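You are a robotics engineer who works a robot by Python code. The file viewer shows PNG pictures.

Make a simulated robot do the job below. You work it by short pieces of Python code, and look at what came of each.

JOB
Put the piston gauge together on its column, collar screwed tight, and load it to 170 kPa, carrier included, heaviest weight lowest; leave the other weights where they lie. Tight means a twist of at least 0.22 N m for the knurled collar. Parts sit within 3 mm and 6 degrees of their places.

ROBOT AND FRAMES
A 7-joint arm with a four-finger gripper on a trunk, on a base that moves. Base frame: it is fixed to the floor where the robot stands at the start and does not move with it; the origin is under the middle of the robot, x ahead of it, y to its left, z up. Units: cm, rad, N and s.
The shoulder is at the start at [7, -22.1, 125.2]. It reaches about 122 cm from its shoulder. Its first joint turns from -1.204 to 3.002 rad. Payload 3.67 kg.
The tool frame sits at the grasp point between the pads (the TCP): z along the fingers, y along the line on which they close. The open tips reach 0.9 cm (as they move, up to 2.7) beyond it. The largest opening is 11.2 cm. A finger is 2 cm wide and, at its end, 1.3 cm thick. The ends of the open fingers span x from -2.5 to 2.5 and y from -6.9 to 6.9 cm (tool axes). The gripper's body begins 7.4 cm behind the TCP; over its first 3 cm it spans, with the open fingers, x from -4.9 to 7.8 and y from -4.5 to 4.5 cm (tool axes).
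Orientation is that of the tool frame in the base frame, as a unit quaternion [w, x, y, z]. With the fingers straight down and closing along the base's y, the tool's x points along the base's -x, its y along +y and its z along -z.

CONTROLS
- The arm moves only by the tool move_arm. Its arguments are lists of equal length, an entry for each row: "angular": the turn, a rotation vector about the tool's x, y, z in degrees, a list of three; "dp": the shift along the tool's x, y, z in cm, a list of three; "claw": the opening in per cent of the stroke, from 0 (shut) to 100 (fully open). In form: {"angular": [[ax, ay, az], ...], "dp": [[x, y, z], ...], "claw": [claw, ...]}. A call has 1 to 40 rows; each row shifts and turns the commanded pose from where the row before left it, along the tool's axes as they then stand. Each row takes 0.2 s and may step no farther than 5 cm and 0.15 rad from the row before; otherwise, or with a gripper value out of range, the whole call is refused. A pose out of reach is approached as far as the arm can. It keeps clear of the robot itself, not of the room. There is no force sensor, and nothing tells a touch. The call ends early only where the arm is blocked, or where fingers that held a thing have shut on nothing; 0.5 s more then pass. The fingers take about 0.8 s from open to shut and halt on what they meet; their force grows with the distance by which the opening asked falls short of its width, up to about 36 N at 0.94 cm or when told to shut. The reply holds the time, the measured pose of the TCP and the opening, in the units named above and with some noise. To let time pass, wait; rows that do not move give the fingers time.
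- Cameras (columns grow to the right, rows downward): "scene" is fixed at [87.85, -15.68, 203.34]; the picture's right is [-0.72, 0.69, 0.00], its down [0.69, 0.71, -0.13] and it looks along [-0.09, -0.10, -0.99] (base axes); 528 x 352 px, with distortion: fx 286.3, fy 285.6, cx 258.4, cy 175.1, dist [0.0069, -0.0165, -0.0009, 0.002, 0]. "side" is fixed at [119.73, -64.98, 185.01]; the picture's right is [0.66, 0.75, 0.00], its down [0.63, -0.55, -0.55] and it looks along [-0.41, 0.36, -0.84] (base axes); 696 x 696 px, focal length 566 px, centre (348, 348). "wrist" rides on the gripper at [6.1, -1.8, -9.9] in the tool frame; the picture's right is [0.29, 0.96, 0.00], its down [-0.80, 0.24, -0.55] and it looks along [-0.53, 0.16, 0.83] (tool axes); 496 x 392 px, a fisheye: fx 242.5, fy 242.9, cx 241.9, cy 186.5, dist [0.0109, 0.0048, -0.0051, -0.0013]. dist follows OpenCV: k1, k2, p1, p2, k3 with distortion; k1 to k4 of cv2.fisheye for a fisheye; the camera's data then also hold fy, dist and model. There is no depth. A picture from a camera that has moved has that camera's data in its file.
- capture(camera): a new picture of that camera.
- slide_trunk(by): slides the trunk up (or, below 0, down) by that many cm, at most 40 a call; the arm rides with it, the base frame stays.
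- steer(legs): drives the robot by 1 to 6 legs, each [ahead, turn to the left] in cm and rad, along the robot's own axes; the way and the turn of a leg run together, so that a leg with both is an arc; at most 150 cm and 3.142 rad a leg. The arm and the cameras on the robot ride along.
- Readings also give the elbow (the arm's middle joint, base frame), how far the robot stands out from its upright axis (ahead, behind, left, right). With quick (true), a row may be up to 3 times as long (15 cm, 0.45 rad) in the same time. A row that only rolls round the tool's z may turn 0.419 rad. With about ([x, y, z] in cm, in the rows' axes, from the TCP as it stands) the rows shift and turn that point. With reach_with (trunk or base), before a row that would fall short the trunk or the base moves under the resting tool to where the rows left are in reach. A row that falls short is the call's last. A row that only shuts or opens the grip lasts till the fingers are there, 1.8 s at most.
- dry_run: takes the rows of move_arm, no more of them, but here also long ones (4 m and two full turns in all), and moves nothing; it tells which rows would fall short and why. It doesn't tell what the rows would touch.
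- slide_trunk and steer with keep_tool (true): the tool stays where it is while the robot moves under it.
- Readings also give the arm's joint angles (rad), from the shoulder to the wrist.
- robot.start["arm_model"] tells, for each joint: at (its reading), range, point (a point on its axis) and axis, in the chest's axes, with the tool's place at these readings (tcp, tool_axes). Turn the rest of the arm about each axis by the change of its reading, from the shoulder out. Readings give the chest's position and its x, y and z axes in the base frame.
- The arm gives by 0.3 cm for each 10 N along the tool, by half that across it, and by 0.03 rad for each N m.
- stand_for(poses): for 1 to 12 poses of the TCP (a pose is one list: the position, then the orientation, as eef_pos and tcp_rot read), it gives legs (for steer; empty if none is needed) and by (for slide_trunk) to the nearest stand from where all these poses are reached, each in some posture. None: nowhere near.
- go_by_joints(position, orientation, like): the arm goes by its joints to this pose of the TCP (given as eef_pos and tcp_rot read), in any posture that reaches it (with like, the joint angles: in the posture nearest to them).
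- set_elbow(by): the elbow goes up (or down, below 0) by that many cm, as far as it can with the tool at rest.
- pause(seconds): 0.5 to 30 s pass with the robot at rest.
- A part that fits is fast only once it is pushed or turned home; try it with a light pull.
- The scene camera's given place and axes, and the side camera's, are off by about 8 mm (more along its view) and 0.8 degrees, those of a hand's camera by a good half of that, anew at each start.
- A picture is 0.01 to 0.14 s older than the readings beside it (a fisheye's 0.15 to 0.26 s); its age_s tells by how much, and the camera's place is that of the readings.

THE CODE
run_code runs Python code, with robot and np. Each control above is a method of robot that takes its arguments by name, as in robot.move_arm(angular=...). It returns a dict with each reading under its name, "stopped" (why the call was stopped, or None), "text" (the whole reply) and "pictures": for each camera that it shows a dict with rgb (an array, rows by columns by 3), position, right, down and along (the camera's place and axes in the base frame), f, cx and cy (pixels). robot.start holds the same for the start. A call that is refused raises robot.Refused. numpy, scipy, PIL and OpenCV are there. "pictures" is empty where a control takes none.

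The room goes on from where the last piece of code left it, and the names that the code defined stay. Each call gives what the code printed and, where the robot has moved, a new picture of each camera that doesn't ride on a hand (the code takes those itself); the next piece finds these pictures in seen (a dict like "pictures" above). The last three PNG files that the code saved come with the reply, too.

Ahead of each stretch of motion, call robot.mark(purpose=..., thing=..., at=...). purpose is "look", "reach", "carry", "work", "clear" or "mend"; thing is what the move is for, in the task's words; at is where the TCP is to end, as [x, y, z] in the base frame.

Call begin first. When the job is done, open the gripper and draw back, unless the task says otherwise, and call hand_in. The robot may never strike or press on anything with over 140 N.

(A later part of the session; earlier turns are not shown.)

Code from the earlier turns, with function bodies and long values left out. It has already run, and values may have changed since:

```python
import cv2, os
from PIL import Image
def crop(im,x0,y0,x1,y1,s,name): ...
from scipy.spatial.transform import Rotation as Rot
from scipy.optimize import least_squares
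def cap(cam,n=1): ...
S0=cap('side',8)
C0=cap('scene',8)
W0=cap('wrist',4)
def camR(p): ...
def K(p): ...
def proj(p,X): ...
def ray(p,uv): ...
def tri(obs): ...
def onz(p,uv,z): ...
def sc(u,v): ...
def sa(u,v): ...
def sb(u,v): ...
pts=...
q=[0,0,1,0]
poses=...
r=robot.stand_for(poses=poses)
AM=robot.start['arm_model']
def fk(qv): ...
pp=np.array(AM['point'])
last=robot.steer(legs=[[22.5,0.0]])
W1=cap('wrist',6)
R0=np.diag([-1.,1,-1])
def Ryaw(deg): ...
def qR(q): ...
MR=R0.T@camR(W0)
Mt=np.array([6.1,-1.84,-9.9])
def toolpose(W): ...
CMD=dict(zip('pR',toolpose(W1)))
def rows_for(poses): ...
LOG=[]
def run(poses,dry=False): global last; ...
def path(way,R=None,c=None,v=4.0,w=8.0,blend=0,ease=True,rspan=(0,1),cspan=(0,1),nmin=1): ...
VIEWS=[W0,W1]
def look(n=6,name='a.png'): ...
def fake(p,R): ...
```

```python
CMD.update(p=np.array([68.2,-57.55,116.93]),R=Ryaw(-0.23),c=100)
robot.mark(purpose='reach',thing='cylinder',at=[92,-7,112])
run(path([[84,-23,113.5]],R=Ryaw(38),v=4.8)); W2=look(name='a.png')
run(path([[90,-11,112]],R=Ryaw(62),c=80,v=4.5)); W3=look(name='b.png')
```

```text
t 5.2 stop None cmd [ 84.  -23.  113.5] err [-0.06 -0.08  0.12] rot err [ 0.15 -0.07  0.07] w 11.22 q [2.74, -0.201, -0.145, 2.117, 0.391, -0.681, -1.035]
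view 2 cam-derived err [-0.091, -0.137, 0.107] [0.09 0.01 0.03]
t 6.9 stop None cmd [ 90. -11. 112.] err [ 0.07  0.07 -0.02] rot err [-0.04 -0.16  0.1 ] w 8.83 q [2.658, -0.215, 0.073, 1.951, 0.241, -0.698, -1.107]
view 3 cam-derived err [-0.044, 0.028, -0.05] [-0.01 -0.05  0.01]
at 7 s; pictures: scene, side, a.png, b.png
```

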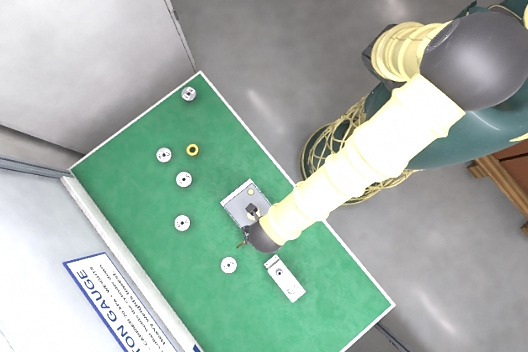

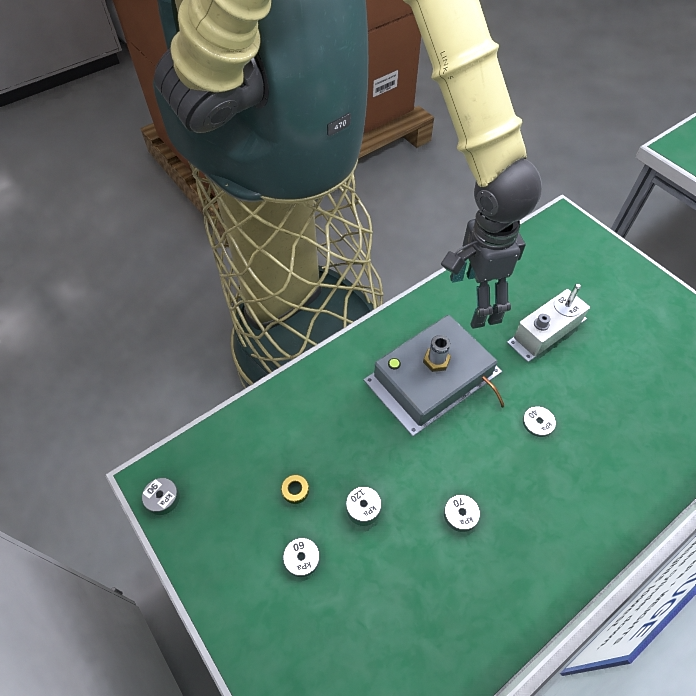

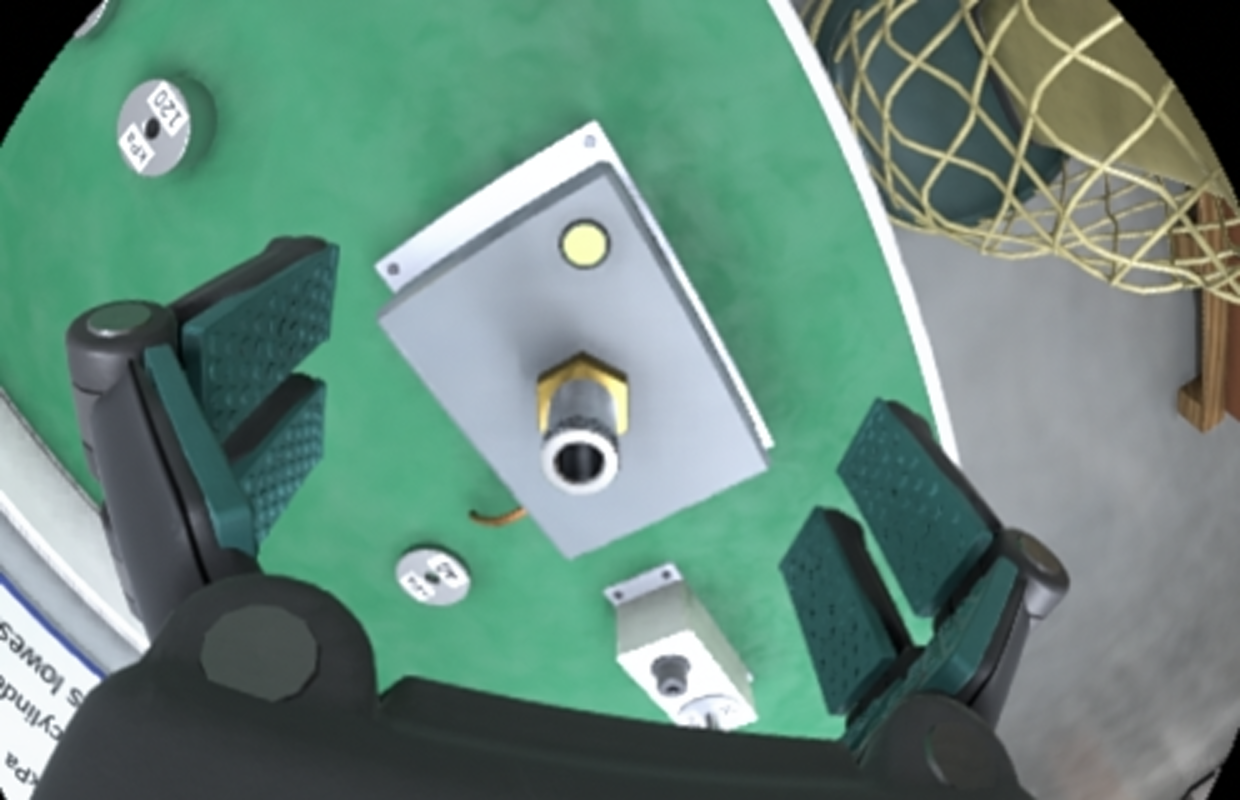

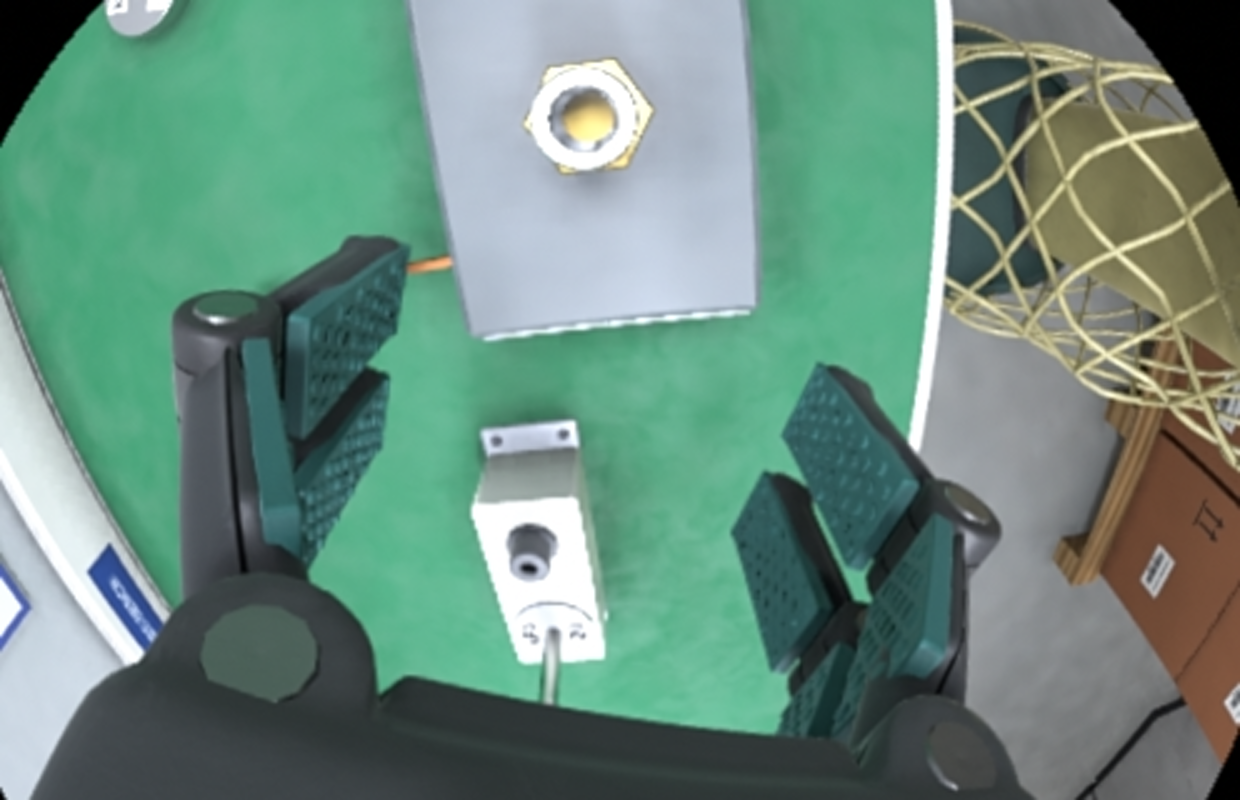

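```python
def w25(u,v): return np.array([(u+.5)/2.5-.5,(v+.5)/2.5-.5])
def img(k): return {'S':S0,'C':C0}[k] if isinstance(k,str) else VIEWS[k]
def blob(k,uv,r,sign=-1):
    g=img(k)['f32'].mean(2).astype(np.float32);uv=np.array(uv,float);s=8
    for it in range(3):
        a=np.arange(-r*s,r*s+1)/s;X,Y=np.meshgrid(a,a)
        pt=cv2.remap(g,(X+uv[0]).astype(np.float32),(Y+uv[1]).astype(np.float32),cv2.INTER_CUBIC)*sign
        rr=np.hypot(X,Y);bg=np.median(pt[(rr>r*.8)&(rr<=r)]);pk=pt[rr<r*.5].max()
        m=(pt>(bg+pk)/2)&(rr<r)
        n,l=cv2.connectedComponents(m.astype(np.uint8));ii=np.argmax(np.where(rr<r*.5,pt,-1e9));m=l==l.flat[ii]
        uv=uv+[X[m].mean(),Y[m].mean()]
    return uv
OBS=[]
def add(k,name,uv,r=0,sign=-1,sig=0.3):
    u=blob(k,uv,r,sign) if r else np.array(uv,float)
    if np.linalg.norm(u-uv)>1: print('moved',k,name,u-uv)
    OBS[:]=[o for o in OBS if not(o[0]==k and o[1]==name)]
    OBS.append((k,name,u,sig if r else max(sig,0.6)))
for n in ['w90','w60','w120','w70','w40']:
    add('S',n,pts[n][0],6);add('C',n,pts[n][1],3)
add('S','collar',pts['collar'][0],11);add('C','collar',pts['collar'][1],5)
add('S','col',pts['col'][0],8);add('C','col',pts['col'][1])
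add('S','cyl',pts['cyl'][0],4);add('C','cyl',pts['cyl'][1],2.5)
add('S','lvl',pts['lvl'][0]);add('C','lvl',pts['lvl'][1])
for n in ['pl1','pl2','pl3','r1','r2','r3','r4','tc1','tc2']:
    add('S',n,pts[n][0],sig=1);add('C',n,pts[n][1],sig=1)
for n,uv in dict(s1=(98,598),s2=(318,848),rs1=(815,412),rs2=(892,481)).items(): add('S',n,sa(*uv),3)
add(0,'w90',w25(351,543),4);add(0,'collar',w25(531,686))
for n,uv,r in [('w90',(379,277),6),('w60',(494,584),4.5),('w120',(641,634),4.5),('w70',(709,711),3.5),('collar',(598,517),10)]: add(1,n,w25(*uv),r)
add(1,'tc1',w25(340,96),sig=1.5)
for n,uv,r in [('w120',(152,128),6),('s1',(589,141),4),('s2',(393,268),4),('lvl',(584,244),0),('col',(579,461),0),('w40',(432,577),4),('rs2',(619,594),3),('rs1',(667,574),3),('cyl',(674,686),3),('pl1',(596,120),0),('pl2',(374,267),0)]: add(2,n,w25(*uv),r)
for n,uv,r in [('col',(583,118),0),('rs2',(496,440),4),('rs1',(563,434),4),('cyl',(529,568),4.5),('r3',(605,659),0),('r4',(519,662),0)]: add(3,n,w25(*uv),r)
PT={};CAL=dict(w=np.zeros(6),S=np.zeros(6),C=np.zeros(6),v={})
def prior_pose(W):
    p1,R1=toolpose(W);p2,R2=np.array(W['st']['eef_pos']),qR(W['st']['tcp_rot'])
    ps=[p1,p2];Rs=[R1,R2]
    if 'cmd' in W and not W.get('contact'): ps.append(W['cmd']['p']);Rs.append(W['cmd']['R'])
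    return np.mean(ps,0),Rot.from_matrix(Rs).mean().as_matrix()
def setcam(base,pos,M):
    c={k:base[k] for k in base if k in('f','fy','cx','cy','dist','model')};c['position']=pos;c['right'],c['down'],c['along']=M.T;return c
def wristcam(p,R,cal=None):
    w=(cal or CAL)['w'];return setcam(W0,p+R@(Mt+w[:3]),R@Rot.from_rotvec(w[3:]).as_matrix()@MR)
def vpose(k,cal=None):
    cal=cal or CAL;W=VIEWS[k]
    if 'pp' not in W: W['pp']=prior_pose(W)
    p,R=W['pp'];d=cal['v'].get(k,np.zeros(6));return p+d[:3],Rot.from_rotvec(d[3:]).as_matrix()@R
def cam(k,cal=None):
    cal=cal or CAL
    if isinstance(k,str):
        b=img(k);d=cal[k];return setcam(b,b['position']+d[:3],Rot.from_rotvec(d[3:]).as_matrix()@camR(b))
    return wristcam(*vpose(k,cal),cal)
def BA(verbose=True):
    names=sorted({o[1] for o in OBS if sum(q[1]==o[1] for q in OBS)>1});vs=sorted({o[0] for o in OBS if not isinstance(o[0],str)})
    for n in names:
        if n not in PT: PT[n]=tri([(cam(o[0]),o[2]) for o in OBS if o[1]==n])[0]
    x0=np.concatenate([CAL['w'],CAL['S'],CAL['C']]+[CAL['v'].get(v,np.zeros(6)) for v in vs]+[PT[n] for n in names])
    def un(x):
        cal=dict(w=x[:6],S=x[6:12],C=x[12:18],v={v:x[18+6*i:24+6*i] for i,v in enumerate(vs)});o=18+6*len(vs)
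        return cal,{n:x[o+3*i:o+3*i+3] for i,n in enumerate(names)}
    G={k:[o for o in OBS if o[0]==k and o[1] in names] for k in ['S','C']+vs}
    def f(x):
        cal,pt=un(x);r=[cal['w']/np.r_[[.3]*3,[.006]*3],cal['S']/np.r_[[.9]*3,[.012]*3],cal['C']/np.r_[[.9]*3,[.012]*3]]
        for v in vs: r.append(cal['v'][v]/np.r_[[.05]*3,[.0012]*3]/(2 if v==0 else 1))
        for k,os_ in G.items():
            if os_: r.append(((proj(cam(k,cal),[pt[o[1]] for o in os_])-[o[2] for o in os_])/np.array([o[3] for o in os_])[:,None]).ravel())
        r.append(extra(cal,pt))
        return np.concatenate(r)
    s=least_squares(f,x0,loss='soft_l1',f_scale=2,x_scale='jac');cal,pt=un(s.x);CAL.update(cal);PT.update(pt)
    sd=np.sqrt(np.diag(np.linalg.inv(s.jac.T@s.jac)));cs,ps=un(sd)
    print('cost',s.cost,'n',len(s.fun)-len(s.x),'wrist',CAL['w'][:3],np.degrees(CAL['w'][3:]),'sd',cs['w'][:3],np.degrees(cs['w'][3:]))
    if verbose:
        for k in 'SC': print(k,CAL[k][:3],np.degrees(CAL[k][3:]))
        for n in names: print(n,PT[n],ps[n],[(o[0],np.round(proj(cam(o[0]),PT[n])[0]-o[2],1).tolist()) for o in OBS if o[1]==n])
def extra(cal,pt):
    z=np.array([pt[n][2] for n in ['s1','s2','rs1','rs2']]);return (z-z.mean())/0.05
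BA()
```

```text
moved 2 cyl [-0.63  1.11]
cost 9.439265688025984 n 68 wrist [-0.02  0.53 -0.05] [-0.05  0.08  0.11] sd [0.18 0.24 0.29] [0.19 0.2  0.2 ]
S [ 0.72 -1.09  0.94] [-0.39  0.13 -0.29]
C [ 0.17  0.09 -1.87] [0.13 0.11 0.06]
col [ 89.06 -16.83 101.69] [0.23 0.18 0.34] [('S', [-0.0, 0.2]), ('C', [0.0, -0.0]), (2, [0.2, 0.4]), (3, [0.1, -0.2])]
collar [ 89.17 -51.44  91.56] [0.26 0.26 0.36] [('S', [0.0, 0.0]), ('C', [0.0, -0.0]), (0, [0.1, 0.3]), (1, [-0.0, -0.1])]
cyl [96.91  4.48 97.78] [0.29 0.24 0.35] [('S', [-0.0, -0.1]), ('C', [0.0, 0.0]), (2, [-0.1, -0.1]), (3, [0.0, 0.0])]
lvl [ 84.26 -23.35  95.98] [0.22 0.2  0.41] [('S', [-0.2, 0.0]), ('C', [-0.1, 0.1]), (2, [0.0, 0.1])]
pl1 [ 80.64 -27.62  90.14] [0.22 0.19 0.55] [('S', [-0.0, -0.0]), ('C', [0.2, 0.1]), (2, [-0.0, -0.0])]
pl2 [ 95.58 -28.87  90.24] [0.29 0.23 0.43] [('S', [0.3, -0.1]), ('C', [0.1, -0.0]), (2, [-0.0, -0.1])]
pl3 [97.52 -6.1  90.45] [0.35 0.44 0.8 ] [('S', [0.0, 0.0]), ('C', [0.0, -0.1])]
r1 [93.59  0.03 90.26] [0.35 0.48 0.81] [('S', [0.0, 0.0]), ('C', [0.0, -0.0])]
r2 [99.55 -0.6  90.46] [0.36 0.48 0.8 ] [('S', [0.1, 0.0]), ('C', [0.0, -0.2])]
r3 [94.88 15.77 95.59] [0.31 0.42 0.47] [('S', [0.2, 0.1]), ('C', [-0.5, 0.0]), (3, [0.1, 0.0])]
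r4 [100.88  15.1   95.59] [0.34 0.39 0.45] [('S', [0.1, 0.5]), ('C', [-0.6, -0.1]), (3, [0.2, 0.1])]
rs1 [94.52  0.77 90.36] [0.28 0.22 0.37] [('S', [0.1, -0.0]), (2, [0.1, -0.1]), (3, [-0.1, -0.1])]
rs2 [98.67  0.43 90.36] [0.29 0.23 0.37] [('S', [0.0, -0.0]), (2, [0.1, -0.2]), (3, [-0.2, 0.1])]
s1 [ 81.55 -26.89  90.35] [0.21 0.18 0.37] [('S', [-0.1, -0.0]), (2, [-0.0, 0.1])]
s2 [ 94.72 -28.02  90.34] [0.27 0.22 0.36] [('S', [-0.1, -0.1]), (2, [-0.1, 0.1])]
tc1 [ 64.53 -74.67  89.71] [0.31 0.35 0.56] [('S', [-0.4, -0.1]), ('C', [-0.6, 0.6]), (1, [0.6, 0.0])]
tc2 [74.45 44.39 89.59] [0.49 0.97 1.05] [('S', [-0.0, -0.0]), ('C', [-0.0, 0.0])]
w120 [ 99.33 -44.72  92.78] [0.29 0.27 0.35] [('S', [0.1, -0.0]), ('C', [0.1, 0.0]), (1, [-0.1, 0.1]), (2, [0.0, -0.1])]
w40 [109.1   -9.56  91.01] [0.33 0.25 0.37] [('S', [0.0, -0.0]), ('C', [-0.1, -0.1]), (2, [0.0, -0.0])]
w60 [ 98.64 -57.74  91.26] [0.3  0.3  0.36] [('S', [-0.0, 0.0]), ('C', [0.0, 0.0]), (1, [-0.0, 0.0])]
w70 [111.08 -33.04  91.46] [0.33 0.27 0.37] [('S', [-0.0, 0.0]), ('C', [0.1, 0.1]), (1, [0.0, 0.0])]
w90 [ 74.87 -69.43  92.03] [0.25 0.3  0.36] [('S', [-0.0, -0.0]), ('C', [-0.0, -0.1]), (0, [0.0, -0.1]), (1, [-0.0, 0.1])]
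at 7 s; pictures: none, as the robot has not moved
```

```python
def show(im,box,s,name,curves=(),dots=(),gamma=1.0):
    x0,y0,x1,y1=[int(v) for v in box];x0=max(x0,0);y0=max(y0,0);c=im[y0:y1,x0:x1].astype(np.float32)
    c=cv2.resize(c,None,fx=s,fy=s,interpolation=cv2.INTER_CUBIC);c=(255*(np.clip(c,0,255)/255)**gamma).astype(np.uint8).copy()
    T=lambda u:((np.atleast_2d(u)-[x0,y0]+.5)*s-.5)
    cols=[(255,0,0),(0,255,255),(255,0,255),(255,128,0),(0,0,255)]
    for i,cv in enumerate(curves): cv2.polylines(c,[(T(cv)*16).astype(np.int32)],False,cols[i%5],1,cv2.LINE_AA,4)
    for d in dots:
        for u in T(d): cv2.circle(c,tuple(int(v) for v in u*16),32,(255,0,0),-1,cv2.LINE_AA,4)
    if name: Image.fromarray(c).save(name)
    return c
TC=lambda cal=None: wristcam(np.zeros(3),np.eye(3),cal)
fp=[[x,y,0.9] for y in(-5.61,5.61) for x in (2.5,.5,-.5,-2.5)]
u=proj(TC(),fp);print(u)
show(W2['f32'],(60,80,160,230),8,'a.png',dots=[u],gamma=.6)
show(W2['f32'],(295,145,415,295),8,'b.png',dots=[u],gamma=.6);
```

```text
[[133.2   98.38]
 [129.42 135.83]
 [128.27 152.85]
 [127.08 183.32]
 [347.17 158.22]
 [330.79 188.21]
 [322.97 201.84]
 [308.32 226.33]]
at 7 s; pictures: a.png, b.png
```

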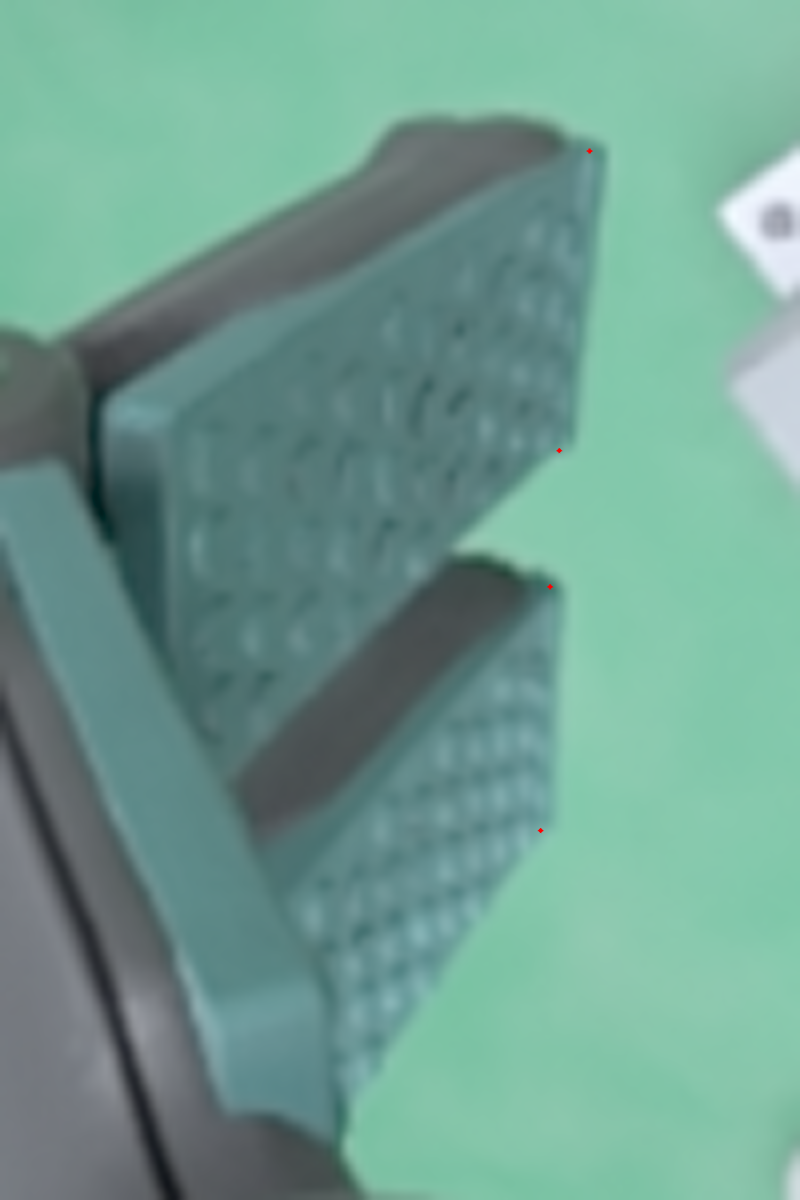

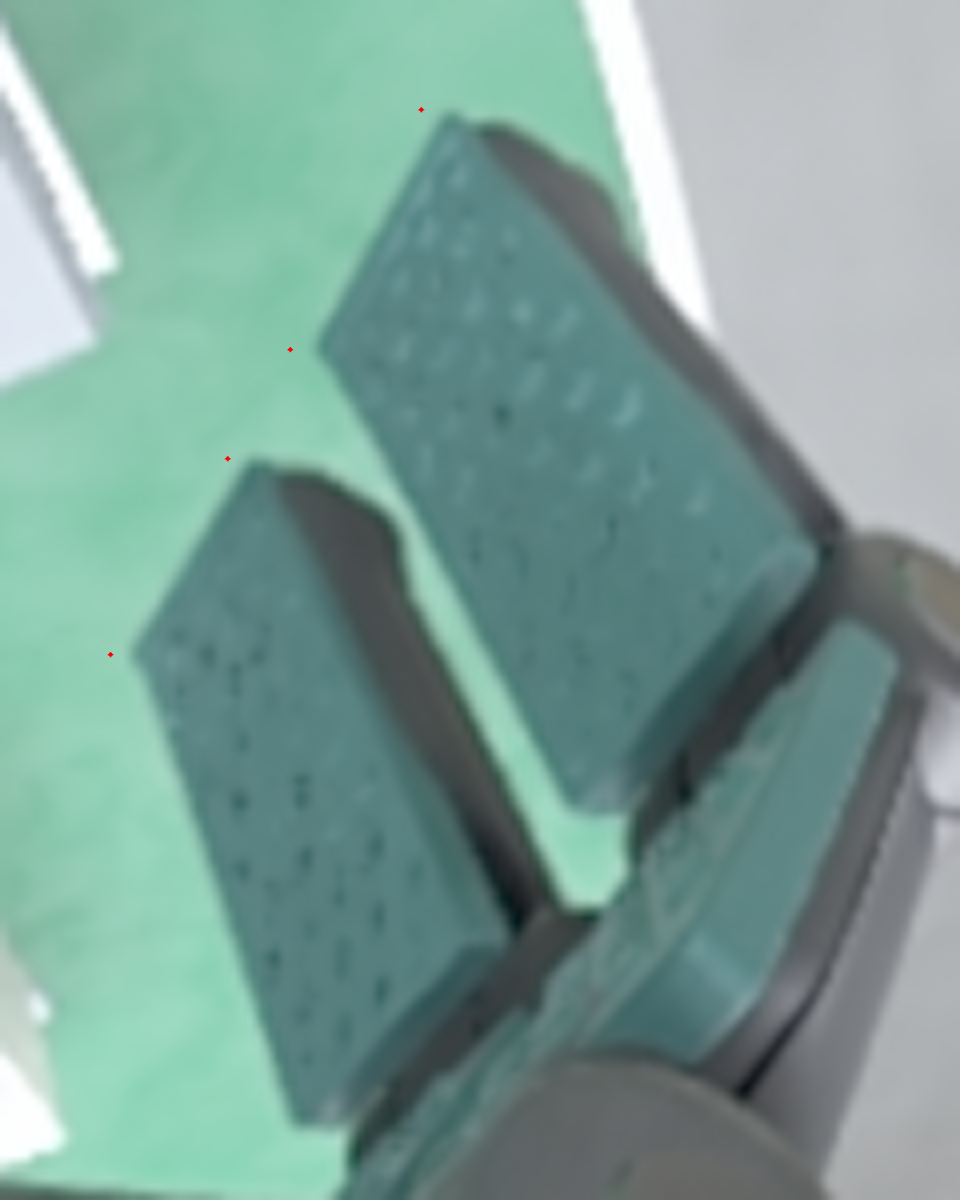

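```python
def uz(pts_,o,s): return (np.array(pts_,float)+.5)/s-.5+o
FU=np.r_[uz([(607,146),(574,447),(563,583),(553,822)],(60,80),8),uz([(450,110),(315,347),(251,459),(130,655)],(295,145),8)]
def extra(cal,pt):
    z=np.array([pt[n][2] for n in ['s1','s2','rs1','rs2']])
    return np.r_[(z-z.mean())/0.05,(proj(TC(cal),fp)-FU).ravel()/0.7]
BA();print(proj(TC(),fp)-FU)
def circ(c,r,ax=(0,0,1),a=None):
    a=np.linspace(0,2*np.pi,73) if a is None else a;ax=np.array(ax,float);ax/=np.linalg.norm(ax);e1=np.array([1.,0,0])-ax*ax[0];e1/=np.linalg.norm(e1);e2=np.cross(ax,e1)
    return np.array(c)+r*(np.outer(np.cos(a),e1)+np.outer(np.sin(a),e2))
def edges(im,cm,c,r,rng=2.0,sign=0,ax=(0,0,1),n=72,keep=None,ch=None):
    a=np.linspace(0,2*np.pi,n,endpoint=False);u=proj(cm,circ(c,r,ax,a));t=proj(cm,circ(c,r,ax,a+.01))-u;nn=np.c_[t[:,1],-t[:,0]];nn/=np.linalg.norm(nn,axis=1,keepdims=True)
    nn*=np.sign(np.sum(nn*(u-u.mean(0)),1))[:,None]
    s=np.arange(-rng-.5,rng+.51,.1);Q=u[:,None]+nn[:,None]*s[None,:,None]
    v=cv2.remap(im.astype(np.float32),Q[...,0].astype(np.float32),Q[...,1].astype(np.float32),cv2.INTER_CUBIC)
    d=v[:,10:]-v[:,:-10];g=np.linalg.norm(d,axis=2) if sign==0 else sign*(d@np.array(ch if ch is not None else [1,1,1.]))
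    i=g.argmax(1);ok=(i>0)&(i<g.shape[1]-1)&(g.max(1)>12)
    if keep is not None: ok&=keep(u,nn)
    return (u+nn*s[5:-5][i][:,None])[ok]
def circres(cm,e,c,r,ax=(0,0,1)):
    ax=np.array(ax,float);ax/=np.linalg.norm(ax);d=ray(cm,e);t=((np.array(c)-cm['position'])@ax)/(d@ax);X=cm['position']+d*t[:,None]
    return (np.linalg.norm(X-c,axis=1)-r)*cm['f']/t
def fitc(k,c,r,rng=2,sign=0,keep=None,ch=None,fixr=False,cm=None):
    cm=cm or cam(k);c=np.array(c,float)
    for it in range(3):
        e=edges(img(k)['f32'],cm,c,r,rng if it==0 else min(rng,1.5),sign,keep=keep,ch=ch)
        s=least_squares(lambda x:circres(cm,e,[x[0],x[1],c[2]],r if fixr else x[2]),[c[0],c[1],r],loss='cauchy',f_scale=.3);c[:2]=s.x[:2];r=s.x[2]
    return c,round(r,3),round(float(np.median(abs(s.fun))),2),len(e)
for k in ['S',2,3]:
    print(k,'bore',fitc(k,PT['col'],1.0,sign=1),'outer',fitc(k,PT['col'],1.6,sign=-1))
for k in ['S',3]:
    print(k,'cylbore',fitc(k,PT['cyl'],.45,sign=1),'outer',fitc(k,PT['cyl'],1.15))
for k in ['S',1]:
    print(k,'collar',fitc(k,PT['collar'],1.25,sign=1),fitc(k,PT['collar'],2.4,sign=-1,ch=[1,0,0]))
    for n in ['w90','w60']: print(k,n,fitc(k,PT[n],.6,sign=1),fitc(k,PT[n],3.1,sign=-1,ch=[1,0,1]))
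show(W3['f32'],(180,160,260,290),9,'a.png')
show(W2['f32'],(200,130,265,210),14,'b.png')
show(W3['f32'],(200,15,270,80),14,'c.png');
print(tri([(cam('S'),uz((861,170),(500,270),11)),(cam(1),w25(1099,731))]), tri([(cam('S'),uz((742,385),(500,270),11)),(cam(3),w25(554,633))]))
```

```text
cost 11.081827974658019 n 84 wrist [-0.11  0.4   0.02] [-0.04  0.04  0.09] sd [0.04 0.05 0.03] [0.17 0.17 0.11]
S [ 0.94 -1.23  1.1 ] [-0.38  0.08 -0.27]
C [ 0.25  0.11 -1.68] [0.13 0.06 0.09]
col [ 89.23 -16.82 101.56] [0.07 0.07 0.14] [('S', [-0.0, 0.2]), ('C', [0.0, -0.0]), (2, [0.3, 0.5]), (3, [0.1, -0.2])]
collar [ 89.36 -51.54  91.4 ] [0.11 0.1  0.14] [('S', [-0.0, 0.0]), ('C', [0.0, -0.0]), (0, [0.1, 0.3]), (1, [-0.0, -0.0])]
cyl [97.11  4.56 97.64] [0.11 0.14 0.15] [('S', [-0.0, -0.1]), ('C', [0.0, 0.0]), (2, [-0.1, -0.1]), (3, [0.0, 0.0])]
lvl [ 84.43 -23.37  95.84] [0.09 0.09 0.26] [('S', [-0.2, 0.0]), ('C', [-0.1, 0.1]), (2, [0.0, 0.1])]
pl1 [ 80.8  -27.65  89.98] [0.11 0.09 0.43] [('S', [-0.0, -0.0]), ('C', [0.2, 0.1]), (2, [-0.0, 0.0])]
pl2 [ 95.79 -28.9   90.08] [0.15 0.11 0.28] [('S', [0.3, -0.1]), ('C', [0.1, -0.0]), (2, [-0.0, -0.1])]
pl3 [97.72 -6.06 90.29] [0.24 0.4  0.73] [('S', [0.0, 0.0]), ('C', [0.0, -0.1])]
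r1 [93.78  0.09 90.1 ] [0.25 0.44 0.74] [('S', [0.0, 0.0]), ('C', [0.0, -0.0])]
r2 [99.76 -0.53 90.31] [0.23 0.44 0.73] [('S', [0.1, 0.0]), ('C', [0.0, -0.2])]
r3 [95.07 15.89 95.45] [0.15 0.36 0.34] [('S', [0.2, 0.1]), ('C', [-0.5, 0.0]), (3, [0.1, 0.0])]
r4 [101.08  15.22  95.45] [0.18 0.32 0.31] [('S', [0.1, 0.5]), ('C', [-0.5, -0.1]), (3, [0.2, 0.1])]
rs1 [94.71  0.84 90.2 ] [0.11 0.12 0.16] [('S', [0.1, -0.0]), (2, [0.1, -0.1]), (3, [-0.1, -0.1])]
rs2 [98.88  0.5  90.2 ] [0.13 0.12 0.16] [('S', [0.0, -0.0]), (2, [0.1, -0.2]), (3, [-0.2, 0.1])]
s1 [ 81.72 -26.92  90.19] [0.09 0.06 0.16] [('S', [-0.1, 0.0]), (2, [-0.0, 0.1])]
s2 [ 94.92 -28.05  90.19] [0.11 0.08 0.15] [('S', [-0.1, -0.1]), (2, [-0.1, 0.1])]
tc1 [ 64.66 -74.85  89.54] [0.22 0.21 0.45] [('S', [-0.4, -0.1]), ('C', [-0.6, 0.6]), (1, [0.7, 0.0])]
tc2 [74.57 44.58 89.42] [0.41 0.93 0.99] [('S', [-0.0, -0.0]), ('C', [-0.0, 0.0])]
w120 [ 99.56 -44.79  92.63] [0.11 0.11 0.11] [('S', [0.2, -0.0]), ('C', [0.1, 0.0]), (1, [-0.1, 0.1]), (2, [0.0, -0.1])]
w40 [109.34  -9.52  90.86] [0.14 0.11 0.16] [('S', [0.0, -0.0]), ('C', [-0.1, -0.1]), (2, [0.0, -0.0])]
w60 [ 98.86 -57.85  91.11] [0.13 0.12 0.15] [('S', [-0.0, 0.0]), ('C', [0.0, 0.0]), (1, [-0.0, 0.0])]
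w70 [111.34 -33.07  91.31] [0.14 0.12 0.17] [('S', [-0.0, 0.0]), ('C', [0.1, 0.1]), (1, [-0.0, 0.0])]
w90 [ 75.03 -69.59  91.88] [0.12 0.11 0.16] [('S', [-0.0, -0.0]), ('C', [-0.0, -0.1]), (0, [0.0, -0.1]), (1, [-0.0, 0.1])]
[[-0.06 -0.45]
 [ 0.05 -0.22]
 [ 0.17 -0.03]
 [ 0.06  0.86]
 [-0.4  -0.16]
 [-0.11  0.28]
 [-0.05 -0.04]
 [ 0.19  0.02]]
S bore (array([ 89.22, -16.79, 101.56]), np.float64(1.044), 0.12, 72) outer (array([ 89.21, -16.81, 101.56]), np.float64(1.598), 0.21, 72)
2 bore (array([ 89.29, -16.81, 101.56]), np.float64(1.086), 0.24, 72) outer (array([ 89.24, -16.82, 101.56]), np.float64(1.636), 0.18, 72)
3 bore (array([ 89.26, -16.79, 101.56]), np.float64(1.104), 0.2, 70) outer (array([ 89.27, -16.78, 101.56]), np.float64(1.65), 0.14, 68)
S cylbore (array([97.12,  4.55, 97.64]), np.float64(0.446), 0.09, 72) outer (array([97.13,  4.57, 97.64]), np.float64(1.07), 0.22, 72)
3 cylbore (array([97.07,  4.57, 97.64]), np.float64(0.395), 0.24, 72) outer (array([97.11,  4.53, 97.64]), np.float64(1.04), 0.25, 71)
S collar (array([ 89.36, -51.54,  91.4 ]), np.float64(1.236), 0.1, 72) (array([ 89.36, -51.54,  91.4 ]), np.float64(2.302), 0.09, 72)
S w90 (array([ 75.05, -69.59,  91.88]), np.float64(0.644), 0.15, 72) (array([ 75.02, -69.61,  91.88]), np.float64(2.896), 0.1, 71)
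S w60 (array([ 98.86, -57.86,  91.11]), np.float64(0.652), 0.11, 72) (array([ 98.87, -57.85,  91.11]), np.float64(2.907), 0.1, 72)
1 collar (array([ 89.34, -51.54,  91.4 ]), np.float64(1.154), 0.16, 72) (array([ 89.37, -51.52,  91.4 ]), np.float64(2.313), 0.11, 72)
1 w90 (array([ 75.02, -69.59,  91.88]), np.float64(0.639), 0.2, 72) (array([ 75.  , -69.63,  91.88]), np.float64(2.899), 0.14, 72)
1 w60 (array([ 98.87, -57.85,  91.11]), np.float64(0.573), 0.12, 72) (array([ 98.89, -57.86,  91.11]), np.float64(2.913), 0.14, 72)
(array([ 97.69,  12.34, 101.71]), [array([ 0. , -0.1]), array([-0., -0.])]) (array([97.7 , 11.98, 95.9 ]), [array([ 0. , -0.1]), array([-0.1, -0.1])])
at 7 s; pictures: a.png, b.png, c.png
```

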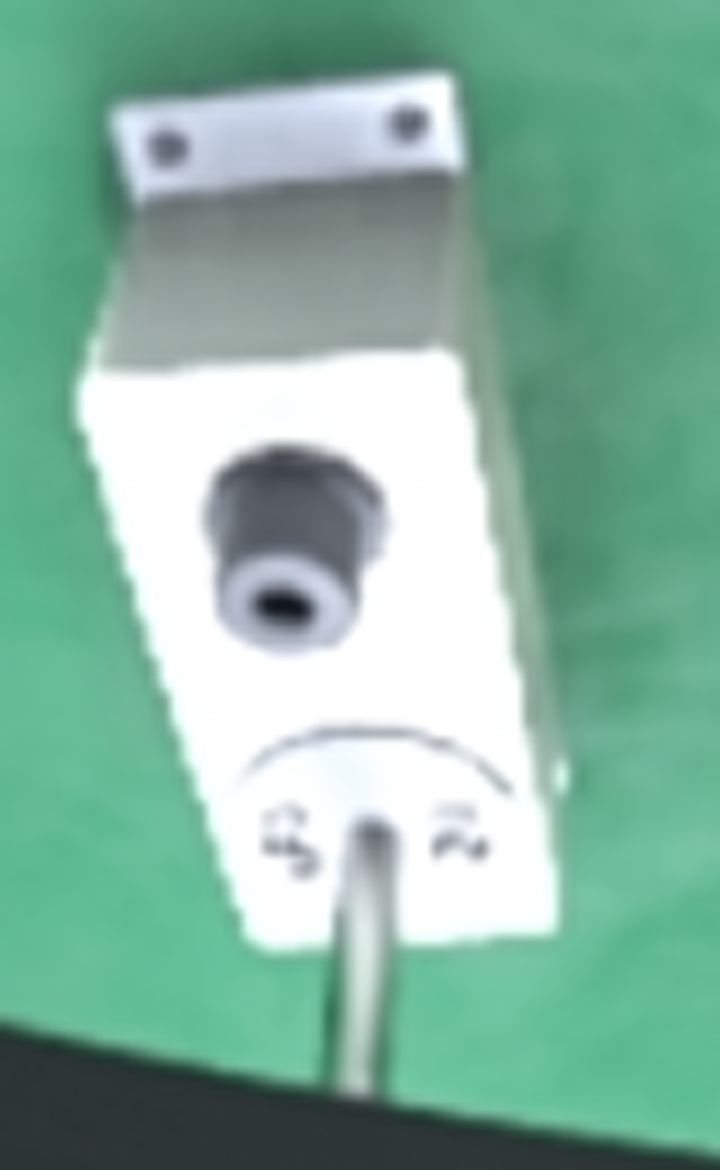

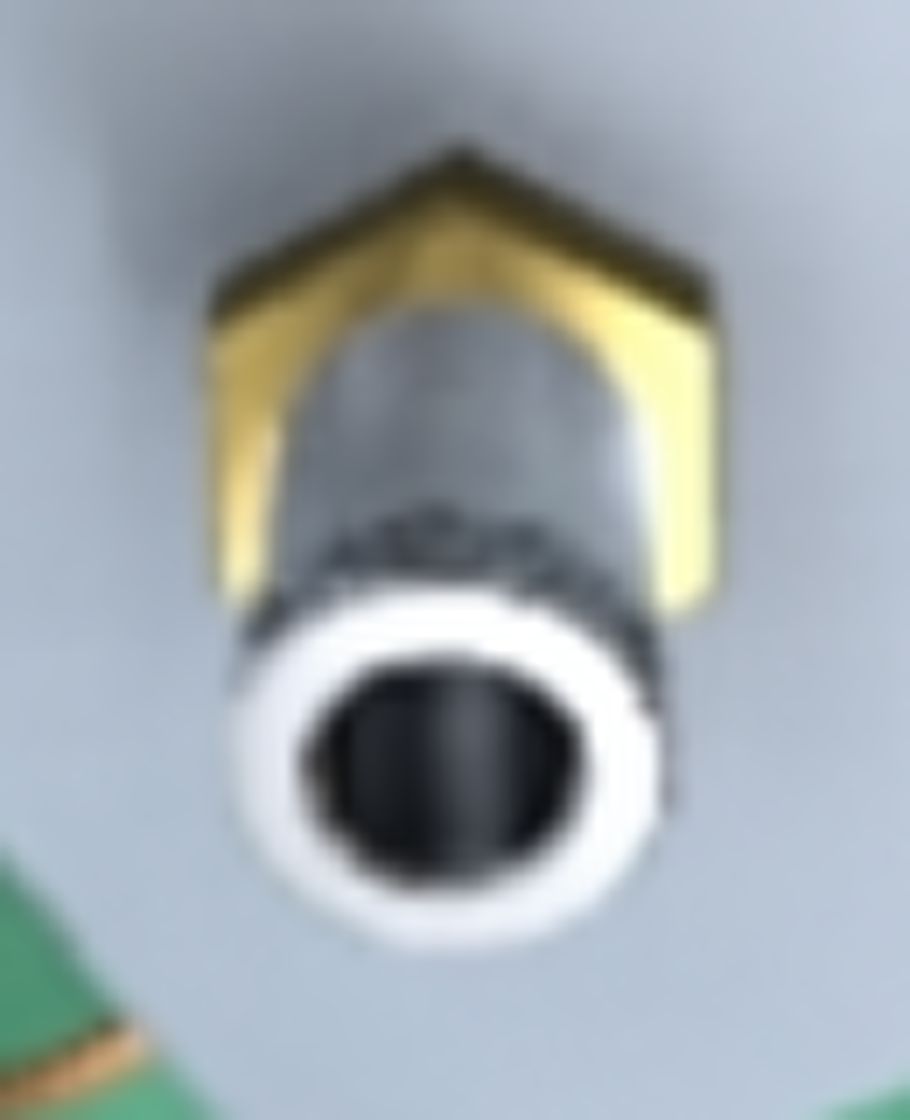

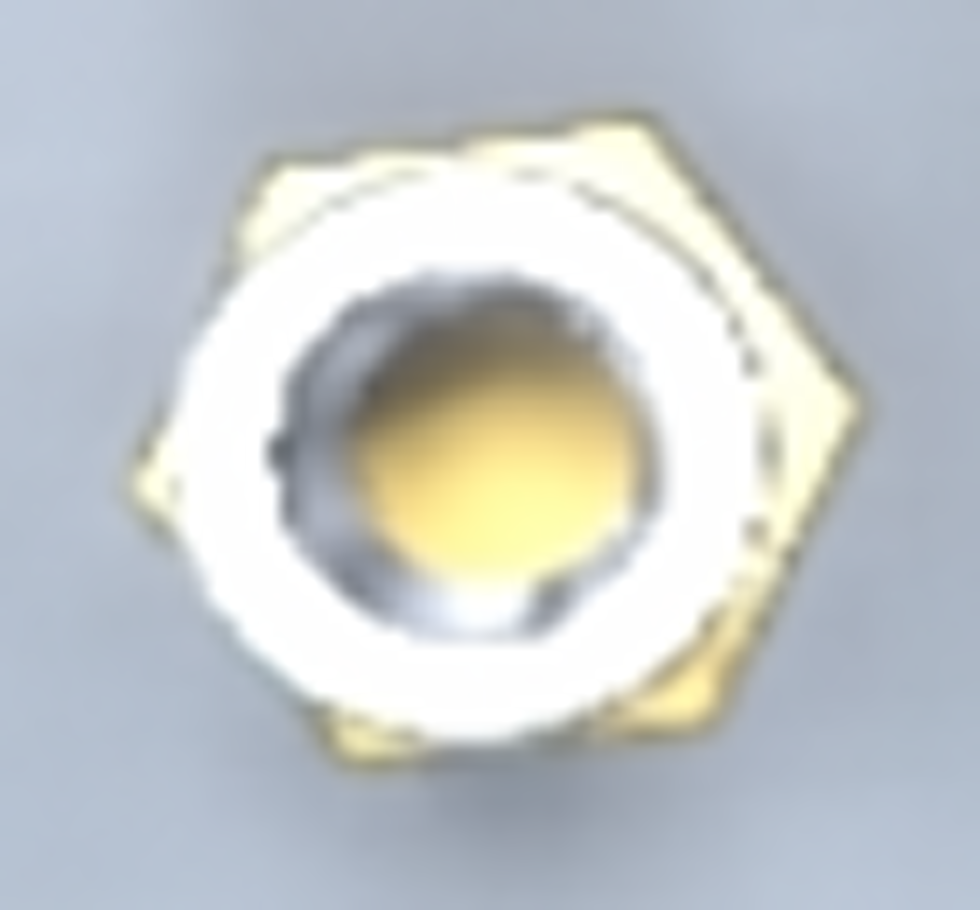

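```python
robot.mark(purpose='reach',thing='cylinder',at=[97.1,4.55,98.6])
run(path([[96.8,3.8,107],[97.1,4.55,103]],R=Ryaw(80),c=38,v=4,blend=4)); W4=look(name='a.png')
for n in ['cyl','rs1','rs2','r3','r4']: print(n,proj(cam(4),PT[n])*2.5)
```

```text
t 9.1 stop None cmd [ 97.1    4.55 103.  ] err [ 0.03  0.08 -0.17] rot err [0.09 0.07 0.02] w 4.12 q [2.386, -0.244, 0.298, 1.656, -0.052, -0.702, -0.979]
view 4 cam-derived err [0.08, 0.019, -0.116] [ 0.    0.26 -0.07]
cyl [[592.67 343.57]]
rs1 [[672.9  182.71]]
rs2 [[559.14 160.11]]
r3 [[614.15 591.51]]
r4 [[465.77 565.76]]
at 9 s; pictures: scene, side, a.png
```

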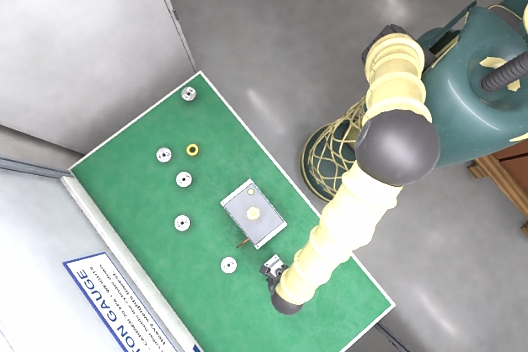

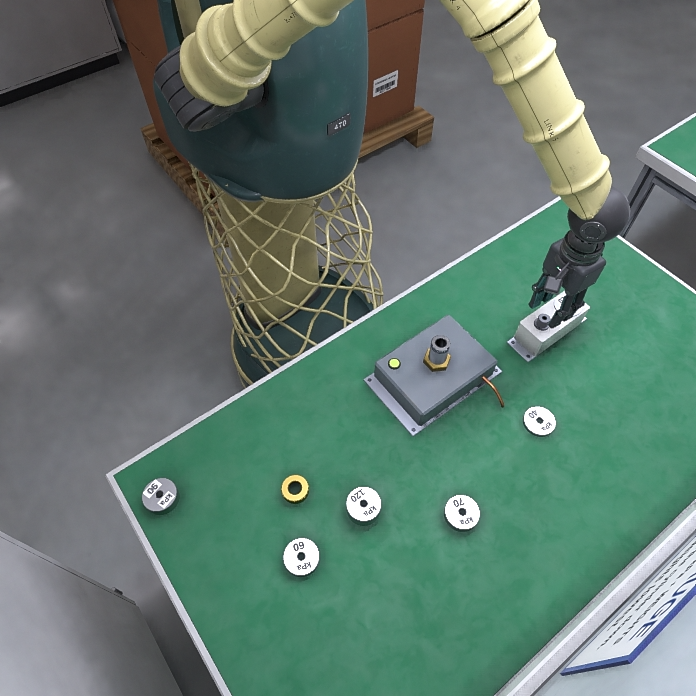

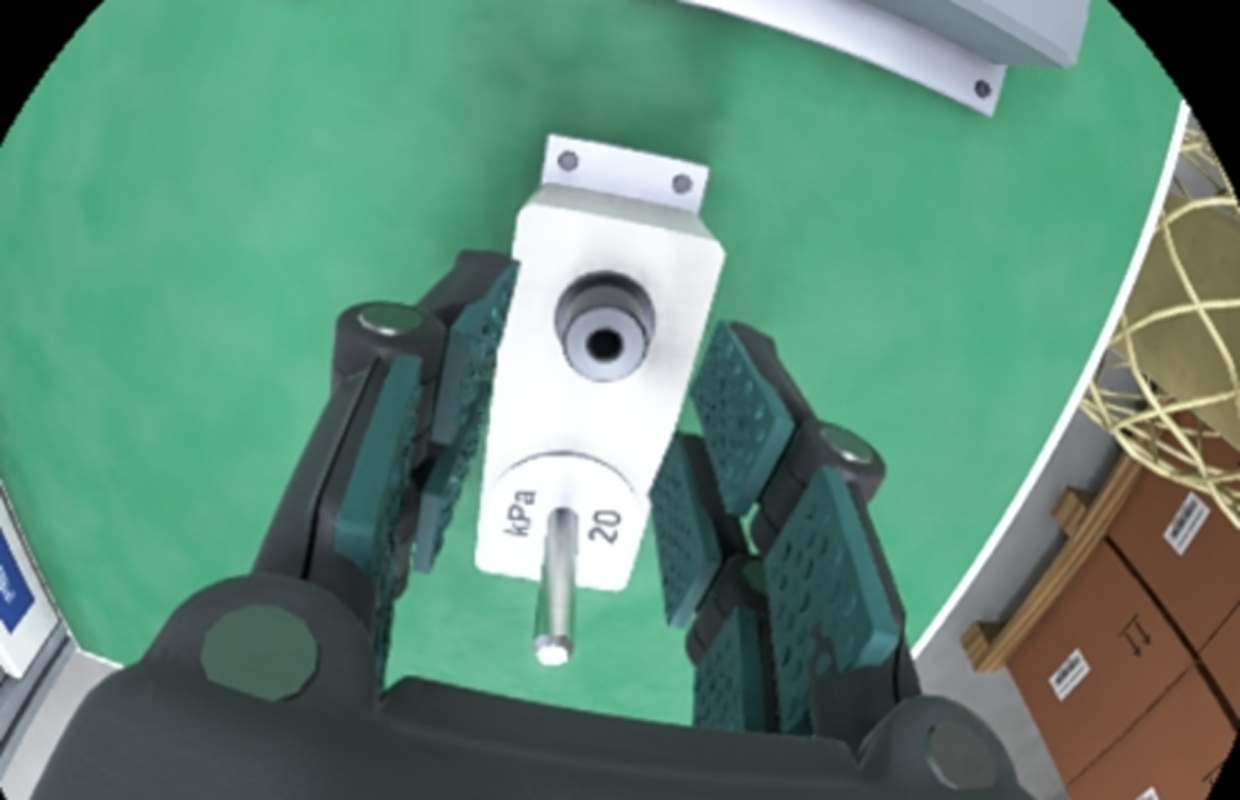

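```python
Wb=cap('wrist',6);print(Wb['age_s'],W4['age_s'],Wb['position'],W4['position'],np.abs(Wb['f32']-W4['f32']).mean())
g=lambda W:W['f32'][40:270,200:280].mean(2)
print(cv2.phaseCorrelate(g(Wb),g(W4)))
def addc(k,name,r,sign=1,c=None,rng=2,sig=0.25,**kw):
    c,r,e,n=fitc(k,PT[name] if c is None else c,r,rng=rng,sign=sign,**kw)
    OBS[:]=[o for o in OBS if not(o[0]==k and o[1]==name)];OBS.append((k,name,proj(cam(k),c)[0],sig));print(k,name,c,r,e,n)
for n,uv,r in [('rs2',(568,160),7),('rs1',(682,184),7),('cyl',(604,344),11),('r3',(626,591),0),('r4',(474,568),0),('stem',(552,655),0)]: add(4,n,w25(*uv),r)
add('S','stem',uz((861,170),(500,270),11));add(1,'stem',w25(1099,731),sig=1)
for k in ['S',2,3]: addc(k,'col',1.08)
BA()
for v in CAL['v']: print(v,CAL['v'][v][:3],np.degrees(CAL['v'][v][3:]))
show(W4['f32'],(180,90,310,280),6,'a.png');
```

```text
0.204 0.204 [ 97.97  -1.76 112.78] [ 97.97  -1.76 112.78] 3.093924582601858
((0.013374643521416374, 0.007464179899031365), 0.9894870624892805)
S col [ 89.22 -16.79 101.56] 1.041 0.13 72
2 col [ 89.29 -16.81 101.56] 1.086 0.27 72
3 col [ 89.25 -16.79 101.56] 1.104 0.21 69
cost 15.36555773616626 n 97 wrist [-0.13  0.34  0.02] [-0.23  0.14 -0.06] sd [0.03 0.04 0.03] [0.14 0.14 0.09]
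S [ 1.17 -0.9   0.81] [-0.42  0.27 -0.07]
C [ 0.27  0.22 -2.11] [0.07 0.13 0.21]
col [ 89.17 -16.82 101.65] [0.05 0.05 0.09] [('C', [-0.1, 0.1]), ('S', [0.1, 0.2]), (2, [0.1, 0.1]), (3, [0.0, -0.1])]
collar [ 89.3  -51.41  91.4 ] [0.1  0.08 0.12] [('S', [-0.0, 0.0]), ('C', [0.0, -0.0]), (0, [0.1, 0.3]), (1, [-0.0, -0.0])]
cyl [96.89  4.46 97.76] [0.06 0.07 0.11] [('S', [-0.1, -0.1]), ('C', [0.0, -0.0]), (2, [-0.1, -0.1]), (3, [0.1, 0.1]), (4, [-0.1, -0.0])]
lvl [ 84.34 -23.36  95.94] [0.08 0.08 0.24] [('S', [-0.2, 0.0]), ('C', [-0.1, 0.1]), (2, [0.0, 0.1])]
pl1 [ 80.72 -27.62  90.09] [0.1  0.09 0.42] [('S', [0.0, -0.0]), ('C', [0.2, 0.0]), (2, [-0.0, -0.0])]
pl2 [ 95.65 -28.83  90.15] [0.14 0.1  0.27] [('S', [0.3, -0.1]), ('C', [0.1, -0.0]), (2, [-0.0, -0.1])]
pl3 [97.52 -6.09 90.41] [0.22 0.39 0.72] [('S', [0.0, 0.0]), ('C', [0.0, -0.1])]
r1 [93.58  0.   90.25] [0.24 0.43 0.72] [('S', [0.0, 0.0]), ('C', [0.0, -0.1])]
r2 [99.54 -0.6  90.43] [0.21 0.42 0.71] [('S', [0.1, 0.0]), ('C', [0.0, -0.2])]
r3 [94.75 15.46 95.75] [0.09 0.28 0.28] [('S', [-0.7, -0.0]), ('C', [-0.7, -0.6]), (3, [0.3, -0.1]), (4, [-0.3, 0.2])]
r4 [100.79  15.1   95.57] [0.11 0.28 0.29] [('S', [0.1, 0.3]), ('C', [-0.4, -0.1]), (3, [0.3, 0.3]), (4, [-0.1, -0.1])]
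rs1 [94.5   0.78 90.31] [0.07 0.06 0.1 ] [('S', [0.1, -0.0]), (2, [0.1, -0.1]), (3, [-0.1, -0.1]), (4, [-0.0, 0.0])]
rs2 [98.65  0.45 90.31] [0.07 0.06 0.1 ] [('S', [0.0, -0.0]), (2, [0.1, -0.2]), (3, [-0.1, 0.1]), (4, [-0.0, -0.0])]
s1 [ 81.63 -26.9   90.3 ] [0.08 0.06 0.11] [('S', [-0.0, 0.0]), (2, [-0.0, 0.0])]
s2 [ 94.79 -27.99  90.28] [0.08 0.06 0.1 ] [('S', [-0.1, -0.1]), (2, [-0.1, 0.1])]
stem [ 97.49  12.15 101.88] [0.07 0.31 0.26] [(4, [0.0, -0.0]), ('S', [0.0, -0.1]), (1, [-0.5, -0.0])]
tc1 [ 64.66 -74.77  89.5 ] [0.22 0.2  0.44] [('S', [-0.4, -0.1]), ('C', [-0.5, 0.5]), (1, [0.6, 0.1])]
tc2 [74.37 44.09 89.75] [0.4  0.89 0.96] [('S', [0.1, 0.0]), ('C', [0.0, -0.1])]
w120 [ 99.46 -44.65  92.64] [0.1  0.08 0.1 ] [('S', [0.1, -0.0]), ('C', [0.0, 0.0]), (1, [-0.1, 0.1]), (2, [0.0, -0.1])]
w40 [109.1   -9.49  90.91] [0.09 0.09 0.14] [('S', [0.0, 0.0]), ('C', [-0.0, -0.0]), (2, [0.0, 0.0])]
w60 [ 98.8  -57.69  91.08] [0.12 0.09 0.14] [('S', [-0.1, 0.0]), ('C', [0.0, 0.1]), (1, [0.0, 0.0])]
w70 [111.17 -32.94  91.36] [0.1  0.1  0.15] [('S', [-0.1, -0.0]), ('C', [0.0, 0.1]), (1, [-0.1, 0.0])]
w90 [ 75.02 -69.48  91.83] [0.11 0.09 0.15] [('S', [-0.0, 0.0]), ('C', [0.0, -0.2]), (0, [0.0, -0.1]), (1, [0.0, 0.1])]
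0 [-0.01  0.01 -0.  ] [ 0.02  0.   -0.  ]
1 [ 0.03 -0.    0.  ] [-0.   -0.03 -0.02]
2 [-0.06  0.03 -0.02] [-0.02  0.05  0.02]
3 [-0.04 -0.03  0.02] [0.01 0.   0.03]
4 [ 0.07 -0.   -0.  ] [ 0.   -0.01 -0.01]
at 9 s; pictures: a.png
```

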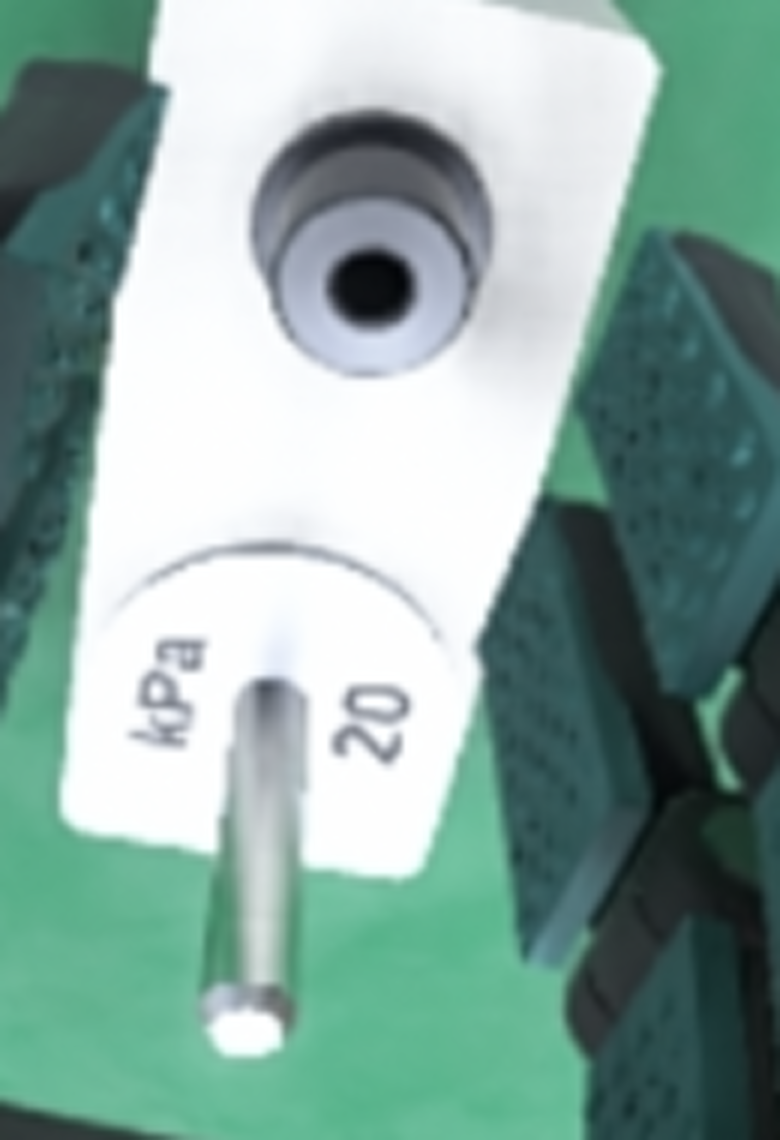

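```python
def tipfit(uvs,xs,sg):
    s=least_squares(lambda v:(proj(TC(),[[x,g*v[0]+v[2],v[1]] for x,g in zip(xs,sg)])-uvs).ravel(),[2,2,0]);return s.x,s.fun
print(tipfit(uz([(655,228),(578,398),(545,497),(168,88)],(180,90),6),[2.5,.5,-.5,2.5],[1,1,1,-1]))
print(tipfit(np.array([w25(818,363),w25(782,436),w25(765,472),w25(731,533),w25(411,245),w25(397,333)]),[2.5,.5,-.5,-2.5,2.5,.5],[1,1,1,1,-1,-1]))
p,R=vpose(4);print(p,'cyl in tool',R.T@(PT['cyl']-p))
print(fitc(4,PT['cyl'],.47,sign=1),fitc(4,PT['cyl'],1.05,sign=-1))
c=PT['cyl'];s=np.array([97.49,12.05,0])
cv=[circ(c,1.1),circ([c[0],c[1],95.9],1.1),circ([c[0],c[1],95.9],1.45),circ([c[0],c[1],95.5],1.45),circ(s+[0,0,95.9],2.8),circ(s+[0,0,95.9],.5),circ(s+[0,0,101.7],.5)]
show(W4['f32'],(180,90,310,280),6,'a.png',[proj(cam(4),x) for x in cv]);
show(S0['f32'],(525,275,595,340),14,'b.png',[proj(cam('S'),x) for x in cv]);
```

```text
(array([2.28, 2.68, 0.01]), array([-0.1 , -0.68,  0.18,  1.76, -0.2 , -0.54,  0.23, -0.9 ]))
(array([4.45, 1.85, 0.02]), array([ 0.36, -0.47, -0.05,  0.31, -0.3 , -0.34,  0.11,  0.16,  0.15, -0.25, -0.18,  0.33]))
[ 97.21   4.58 102.9 ] cyl in tool [0.18 0.29 5.15]
(array([96.88,  4.5 , 97.76]), np.float64(0.478), 0.11, 72) (array([96.88,  4.45, 97.76]), np.float64(1.016), 0.11, 71)
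at 9 s; pictures: a.png, b.png
```

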